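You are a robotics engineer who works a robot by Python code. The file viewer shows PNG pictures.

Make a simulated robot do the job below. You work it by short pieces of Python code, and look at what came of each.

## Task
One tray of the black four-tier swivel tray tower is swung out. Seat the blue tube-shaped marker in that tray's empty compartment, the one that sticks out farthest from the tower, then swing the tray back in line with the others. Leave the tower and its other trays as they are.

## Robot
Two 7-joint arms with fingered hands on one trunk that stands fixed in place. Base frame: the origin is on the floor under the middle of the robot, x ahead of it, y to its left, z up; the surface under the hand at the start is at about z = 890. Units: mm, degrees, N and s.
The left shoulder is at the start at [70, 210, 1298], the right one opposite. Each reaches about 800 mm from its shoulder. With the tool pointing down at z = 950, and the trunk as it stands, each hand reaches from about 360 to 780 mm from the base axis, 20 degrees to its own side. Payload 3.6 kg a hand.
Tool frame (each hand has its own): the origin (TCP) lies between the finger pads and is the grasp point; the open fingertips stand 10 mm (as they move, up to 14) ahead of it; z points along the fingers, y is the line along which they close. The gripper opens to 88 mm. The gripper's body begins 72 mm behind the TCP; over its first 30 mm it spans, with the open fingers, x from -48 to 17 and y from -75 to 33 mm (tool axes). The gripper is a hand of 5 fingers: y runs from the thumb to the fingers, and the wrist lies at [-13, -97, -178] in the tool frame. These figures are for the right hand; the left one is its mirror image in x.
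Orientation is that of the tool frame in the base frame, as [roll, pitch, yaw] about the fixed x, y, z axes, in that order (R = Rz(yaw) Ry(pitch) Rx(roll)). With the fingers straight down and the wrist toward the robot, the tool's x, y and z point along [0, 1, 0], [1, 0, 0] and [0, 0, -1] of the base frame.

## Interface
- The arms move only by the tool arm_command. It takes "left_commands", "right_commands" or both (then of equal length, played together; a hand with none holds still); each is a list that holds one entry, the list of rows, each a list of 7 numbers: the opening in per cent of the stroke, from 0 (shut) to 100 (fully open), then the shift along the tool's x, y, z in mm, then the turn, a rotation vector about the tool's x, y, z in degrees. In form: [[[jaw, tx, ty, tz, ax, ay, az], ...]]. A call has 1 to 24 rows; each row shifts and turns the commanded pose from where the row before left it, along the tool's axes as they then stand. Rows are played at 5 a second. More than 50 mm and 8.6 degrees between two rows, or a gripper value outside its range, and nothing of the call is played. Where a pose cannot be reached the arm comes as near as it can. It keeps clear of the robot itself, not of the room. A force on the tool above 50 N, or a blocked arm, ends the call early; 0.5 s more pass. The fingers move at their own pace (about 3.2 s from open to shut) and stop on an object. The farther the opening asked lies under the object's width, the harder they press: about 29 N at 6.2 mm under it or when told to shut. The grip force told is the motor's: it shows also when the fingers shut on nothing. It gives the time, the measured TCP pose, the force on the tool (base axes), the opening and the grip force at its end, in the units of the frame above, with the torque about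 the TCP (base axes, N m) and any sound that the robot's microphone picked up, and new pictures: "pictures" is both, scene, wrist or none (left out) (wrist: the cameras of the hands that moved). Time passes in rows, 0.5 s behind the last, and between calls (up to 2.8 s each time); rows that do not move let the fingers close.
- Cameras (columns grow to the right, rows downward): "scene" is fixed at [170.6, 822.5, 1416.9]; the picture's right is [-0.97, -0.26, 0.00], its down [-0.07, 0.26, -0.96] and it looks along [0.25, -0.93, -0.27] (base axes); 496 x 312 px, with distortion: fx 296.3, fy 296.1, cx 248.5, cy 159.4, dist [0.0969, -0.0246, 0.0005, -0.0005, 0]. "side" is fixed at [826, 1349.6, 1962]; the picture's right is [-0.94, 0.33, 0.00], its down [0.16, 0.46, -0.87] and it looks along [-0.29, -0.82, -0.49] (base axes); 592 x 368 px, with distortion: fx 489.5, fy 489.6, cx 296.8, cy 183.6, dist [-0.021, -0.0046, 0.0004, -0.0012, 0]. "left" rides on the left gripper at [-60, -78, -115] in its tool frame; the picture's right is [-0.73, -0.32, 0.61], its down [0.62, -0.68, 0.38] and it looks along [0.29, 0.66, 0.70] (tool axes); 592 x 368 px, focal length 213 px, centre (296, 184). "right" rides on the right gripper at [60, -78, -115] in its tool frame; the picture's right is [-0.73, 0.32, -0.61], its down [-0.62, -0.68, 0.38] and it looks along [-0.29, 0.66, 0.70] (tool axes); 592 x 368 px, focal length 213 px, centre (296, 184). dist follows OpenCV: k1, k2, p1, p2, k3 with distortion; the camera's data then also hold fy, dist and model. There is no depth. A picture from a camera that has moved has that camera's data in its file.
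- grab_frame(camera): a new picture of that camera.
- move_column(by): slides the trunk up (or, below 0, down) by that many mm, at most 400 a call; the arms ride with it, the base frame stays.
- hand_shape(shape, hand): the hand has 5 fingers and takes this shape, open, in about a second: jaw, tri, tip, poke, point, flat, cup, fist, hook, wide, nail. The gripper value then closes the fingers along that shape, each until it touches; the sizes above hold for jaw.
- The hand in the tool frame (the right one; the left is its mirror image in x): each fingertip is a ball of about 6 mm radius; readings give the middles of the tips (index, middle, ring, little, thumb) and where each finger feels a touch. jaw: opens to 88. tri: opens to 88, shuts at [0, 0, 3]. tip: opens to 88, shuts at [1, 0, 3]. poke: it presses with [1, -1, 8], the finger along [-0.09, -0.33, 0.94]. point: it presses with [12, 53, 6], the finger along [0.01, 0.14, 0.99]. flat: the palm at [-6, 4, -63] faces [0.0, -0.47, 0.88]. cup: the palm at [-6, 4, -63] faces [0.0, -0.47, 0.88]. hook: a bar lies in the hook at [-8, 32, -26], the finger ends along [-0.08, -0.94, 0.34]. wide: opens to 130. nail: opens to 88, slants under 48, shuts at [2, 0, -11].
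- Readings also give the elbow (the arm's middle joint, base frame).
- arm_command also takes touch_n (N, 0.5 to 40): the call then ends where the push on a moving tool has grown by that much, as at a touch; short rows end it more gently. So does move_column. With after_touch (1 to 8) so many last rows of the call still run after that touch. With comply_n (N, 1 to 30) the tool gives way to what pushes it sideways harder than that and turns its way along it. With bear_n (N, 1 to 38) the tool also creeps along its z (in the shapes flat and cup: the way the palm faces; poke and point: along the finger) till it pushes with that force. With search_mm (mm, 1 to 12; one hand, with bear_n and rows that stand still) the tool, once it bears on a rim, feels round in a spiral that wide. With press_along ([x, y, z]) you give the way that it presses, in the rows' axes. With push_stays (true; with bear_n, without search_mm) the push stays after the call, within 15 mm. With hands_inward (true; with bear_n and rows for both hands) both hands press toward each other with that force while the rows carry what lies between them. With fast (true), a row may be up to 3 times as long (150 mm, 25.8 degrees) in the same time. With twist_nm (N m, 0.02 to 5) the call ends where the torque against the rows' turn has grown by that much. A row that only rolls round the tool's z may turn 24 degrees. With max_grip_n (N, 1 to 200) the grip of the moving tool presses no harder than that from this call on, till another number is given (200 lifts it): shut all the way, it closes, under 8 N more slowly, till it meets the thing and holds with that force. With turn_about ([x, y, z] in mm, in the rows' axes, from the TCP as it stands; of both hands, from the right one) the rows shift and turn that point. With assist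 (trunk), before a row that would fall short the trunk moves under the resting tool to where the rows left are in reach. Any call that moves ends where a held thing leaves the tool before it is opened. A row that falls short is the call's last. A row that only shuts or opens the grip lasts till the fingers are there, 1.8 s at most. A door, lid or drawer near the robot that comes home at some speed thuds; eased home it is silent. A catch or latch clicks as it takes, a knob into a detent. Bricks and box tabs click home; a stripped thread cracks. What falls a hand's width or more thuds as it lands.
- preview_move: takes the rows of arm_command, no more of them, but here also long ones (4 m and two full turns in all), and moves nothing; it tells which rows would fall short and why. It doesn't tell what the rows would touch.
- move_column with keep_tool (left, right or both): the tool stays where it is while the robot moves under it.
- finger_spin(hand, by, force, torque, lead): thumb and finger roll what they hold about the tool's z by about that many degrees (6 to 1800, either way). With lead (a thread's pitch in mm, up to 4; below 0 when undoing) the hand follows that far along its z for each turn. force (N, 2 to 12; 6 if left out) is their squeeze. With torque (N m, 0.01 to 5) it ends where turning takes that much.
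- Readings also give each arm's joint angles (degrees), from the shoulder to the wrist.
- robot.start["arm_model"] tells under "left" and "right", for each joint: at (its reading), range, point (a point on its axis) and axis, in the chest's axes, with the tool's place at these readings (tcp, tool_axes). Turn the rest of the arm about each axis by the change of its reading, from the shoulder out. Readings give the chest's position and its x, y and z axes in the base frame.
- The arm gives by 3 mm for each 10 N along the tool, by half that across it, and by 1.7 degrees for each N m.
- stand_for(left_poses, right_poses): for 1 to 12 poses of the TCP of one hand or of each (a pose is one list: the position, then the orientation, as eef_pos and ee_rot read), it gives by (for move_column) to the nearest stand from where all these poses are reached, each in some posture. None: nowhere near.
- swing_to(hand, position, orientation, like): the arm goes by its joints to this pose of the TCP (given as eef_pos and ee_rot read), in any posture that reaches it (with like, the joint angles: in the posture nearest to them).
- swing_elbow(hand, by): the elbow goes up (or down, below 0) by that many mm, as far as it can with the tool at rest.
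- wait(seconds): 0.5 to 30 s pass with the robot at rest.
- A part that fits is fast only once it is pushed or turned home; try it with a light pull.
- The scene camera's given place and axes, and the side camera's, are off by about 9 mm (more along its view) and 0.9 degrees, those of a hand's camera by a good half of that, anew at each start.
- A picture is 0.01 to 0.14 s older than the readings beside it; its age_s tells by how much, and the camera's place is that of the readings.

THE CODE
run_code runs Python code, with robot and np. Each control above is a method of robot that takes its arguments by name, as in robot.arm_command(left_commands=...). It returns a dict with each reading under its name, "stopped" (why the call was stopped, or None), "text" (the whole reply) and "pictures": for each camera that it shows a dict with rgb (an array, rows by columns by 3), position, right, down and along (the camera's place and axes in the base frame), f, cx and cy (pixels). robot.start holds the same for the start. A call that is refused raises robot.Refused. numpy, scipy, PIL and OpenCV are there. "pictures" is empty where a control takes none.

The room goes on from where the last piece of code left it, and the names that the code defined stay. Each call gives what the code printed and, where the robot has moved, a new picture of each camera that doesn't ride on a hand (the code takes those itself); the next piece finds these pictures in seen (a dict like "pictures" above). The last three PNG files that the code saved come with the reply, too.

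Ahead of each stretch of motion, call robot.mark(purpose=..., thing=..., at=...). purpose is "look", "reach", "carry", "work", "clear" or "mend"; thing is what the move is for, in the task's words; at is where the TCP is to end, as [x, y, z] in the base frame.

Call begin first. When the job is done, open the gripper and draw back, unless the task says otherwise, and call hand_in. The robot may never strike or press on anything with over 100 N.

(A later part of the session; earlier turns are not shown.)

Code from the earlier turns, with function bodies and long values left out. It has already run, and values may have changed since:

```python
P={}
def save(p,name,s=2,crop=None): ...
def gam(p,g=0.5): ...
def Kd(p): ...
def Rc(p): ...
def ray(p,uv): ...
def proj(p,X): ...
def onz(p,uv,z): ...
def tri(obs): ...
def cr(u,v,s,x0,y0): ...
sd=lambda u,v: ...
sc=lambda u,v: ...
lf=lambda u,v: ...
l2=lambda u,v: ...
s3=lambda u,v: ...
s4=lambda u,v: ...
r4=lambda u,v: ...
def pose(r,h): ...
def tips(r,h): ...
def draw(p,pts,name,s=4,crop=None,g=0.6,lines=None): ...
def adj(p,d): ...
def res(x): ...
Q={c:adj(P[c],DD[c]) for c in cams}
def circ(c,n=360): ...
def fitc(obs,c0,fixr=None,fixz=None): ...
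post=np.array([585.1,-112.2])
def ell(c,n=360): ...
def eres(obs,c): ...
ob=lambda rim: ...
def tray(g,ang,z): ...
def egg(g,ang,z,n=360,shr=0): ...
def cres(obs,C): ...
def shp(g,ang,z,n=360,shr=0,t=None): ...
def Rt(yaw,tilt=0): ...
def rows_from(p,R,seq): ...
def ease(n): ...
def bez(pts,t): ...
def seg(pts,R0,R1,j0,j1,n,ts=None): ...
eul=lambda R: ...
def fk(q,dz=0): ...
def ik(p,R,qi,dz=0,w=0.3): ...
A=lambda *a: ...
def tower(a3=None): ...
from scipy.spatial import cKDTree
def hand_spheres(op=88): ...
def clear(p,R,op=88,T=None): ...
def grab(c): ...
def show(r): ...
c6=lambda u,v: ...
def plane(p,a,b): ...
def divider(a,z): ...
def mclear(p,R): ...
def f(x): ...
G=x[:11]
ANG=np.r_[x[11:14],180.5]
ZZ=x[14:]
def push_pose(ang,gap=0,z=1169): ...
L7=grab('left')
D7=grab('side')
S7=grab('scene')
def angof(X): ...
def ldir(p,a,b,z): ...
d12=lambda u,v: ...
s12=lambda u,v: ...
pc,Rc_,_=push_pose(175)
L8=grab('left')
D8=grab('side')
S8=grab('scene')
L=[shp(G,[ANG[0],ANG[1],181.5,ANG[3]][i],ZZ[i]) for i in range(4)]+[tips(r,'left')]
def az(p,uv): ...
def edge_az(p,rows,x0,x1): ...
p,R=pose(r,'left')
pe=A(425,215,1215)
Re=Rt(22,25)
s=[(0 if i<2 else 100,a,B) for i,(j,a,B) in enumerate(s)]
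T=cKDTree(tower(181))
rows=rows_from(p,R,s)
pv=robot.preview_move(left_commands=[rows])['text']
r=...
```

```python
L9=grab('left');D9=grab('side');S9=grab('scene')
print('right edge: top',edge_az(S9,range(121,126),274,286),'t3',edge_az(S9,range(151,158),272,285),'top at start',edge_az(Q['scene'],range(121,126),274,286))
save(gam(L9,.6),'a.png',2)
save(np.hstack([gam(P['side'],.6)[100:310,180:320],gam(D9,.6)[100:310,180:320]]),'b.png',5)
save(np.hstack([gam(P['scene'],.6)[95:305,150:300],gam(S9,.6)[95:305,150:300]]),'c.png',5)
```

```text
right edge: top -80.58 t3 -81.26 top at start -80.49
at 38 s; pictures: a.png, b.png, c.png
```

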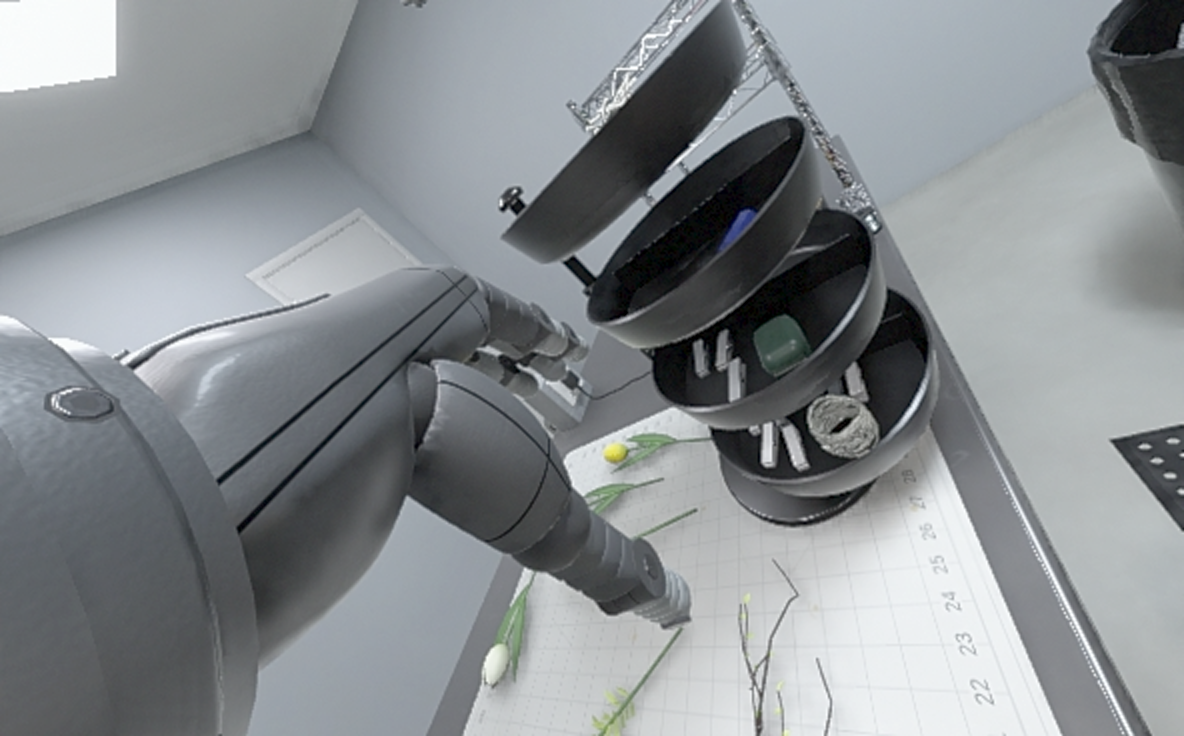

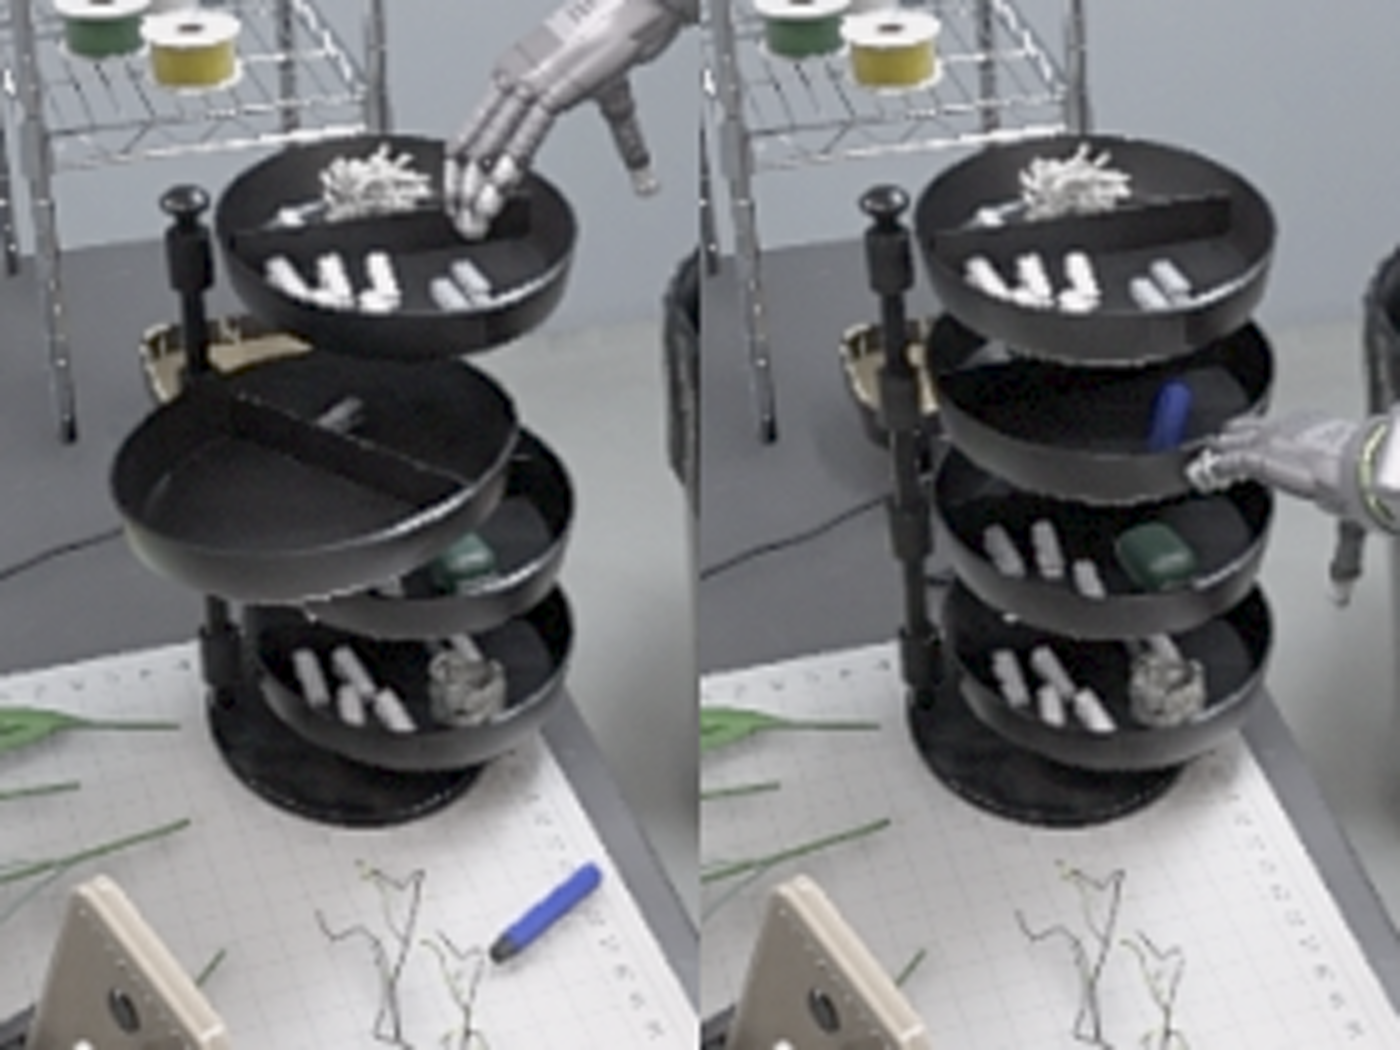

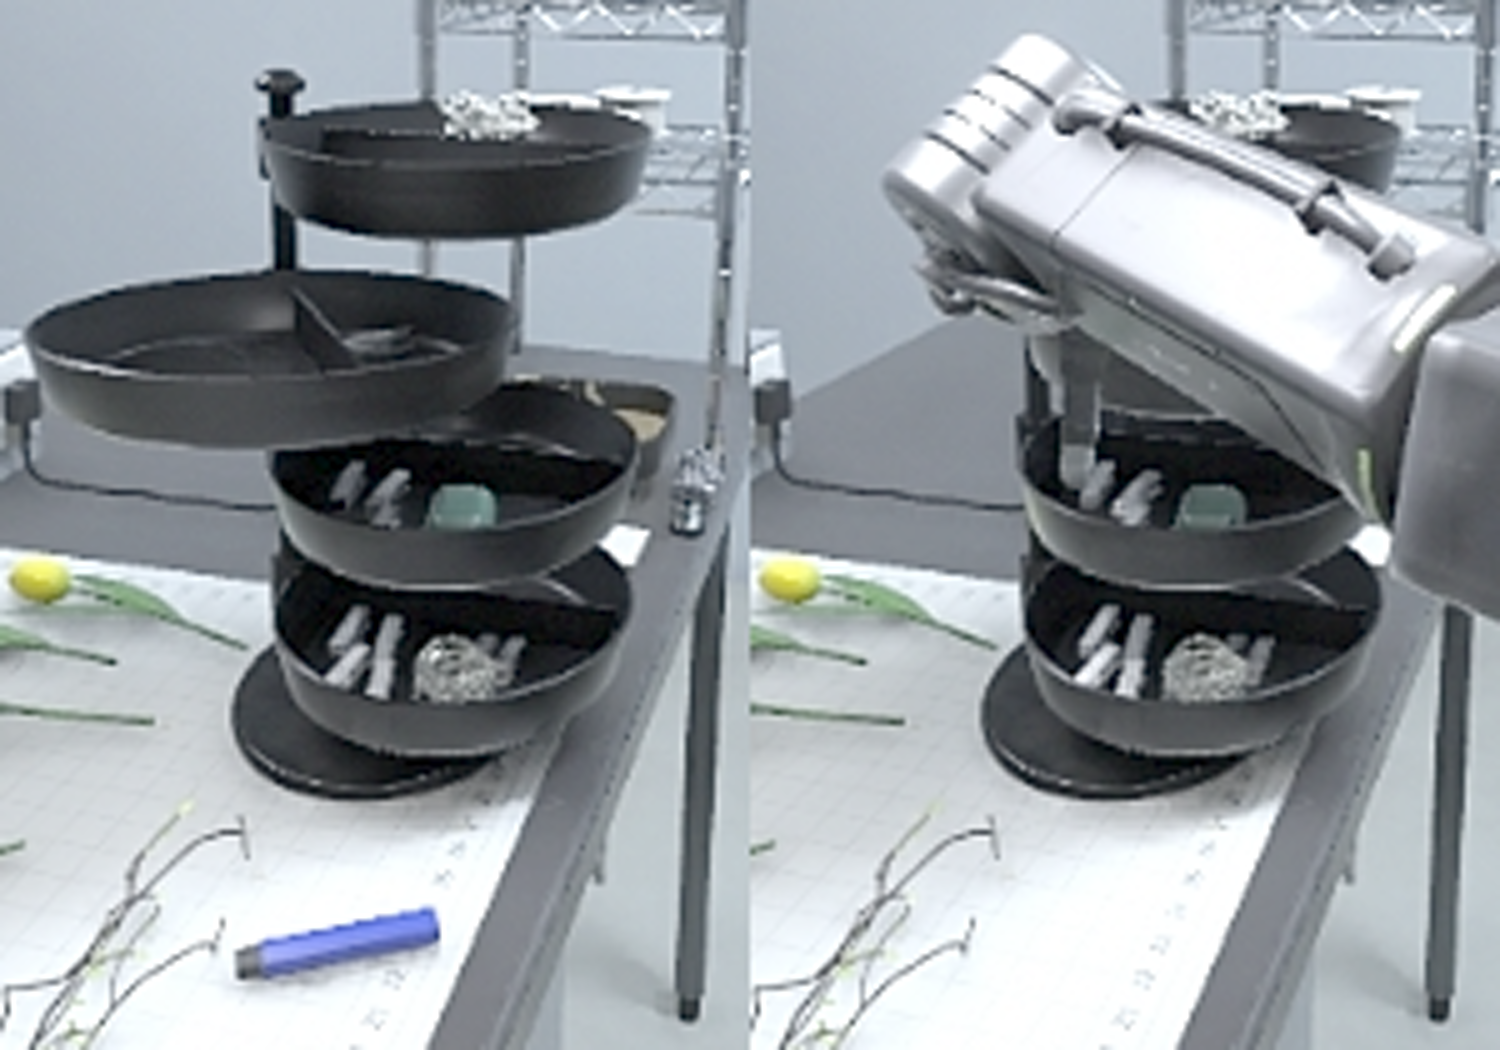

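```python
print('t3',ldir(L9,l2(616,268),l2(787,139),1174),'t2',ldir(L9,l2(800,262),l2(849,237),1069))
print('left edges',[round(az(L9,l2(*u)),1) for u in((501,236),(588,317),(654,385),(715,446))])
print('right edges',[round(az(L9,l2(*u)),1) for u in((801,122),(869,228),(923,318))])
draw(L9,[shp(G,181.5,ZZ[i]) for i in range(4)],'a.png',4,(235,0,490,275),g=.5)
```

```text
t3 (179.3, -3.2) t2 (174.1, -18.1)
left edges [np.float64(-54.0), np.float64(-54.5), np.float64(-54.2), np.float64(-54.1)]
right edges [np.float64(-88.3), np.float64(-88.6), np.float64(-88.5)]
at 38 s; pictures: a.png
```

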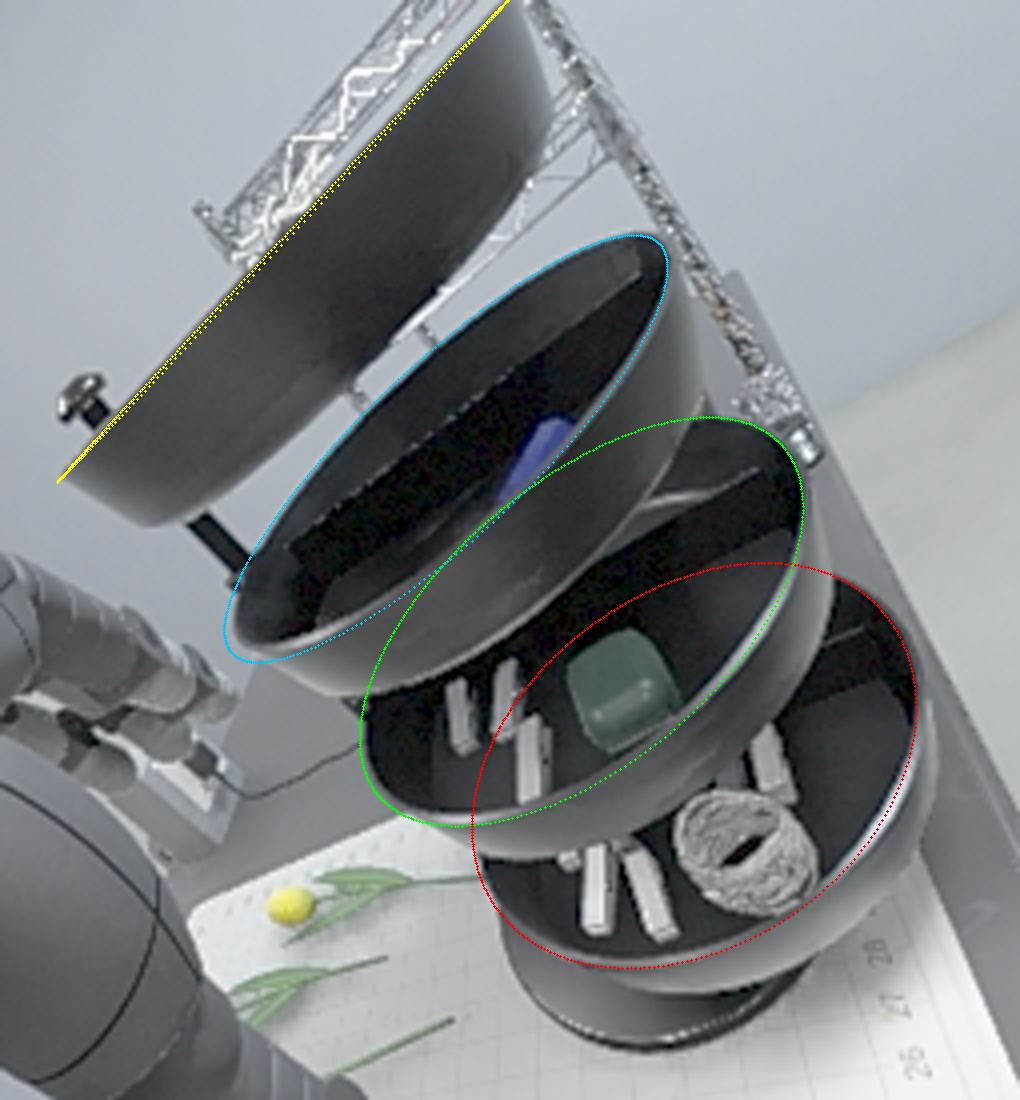

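Request:
hand_in()

```text
Handed in.
```

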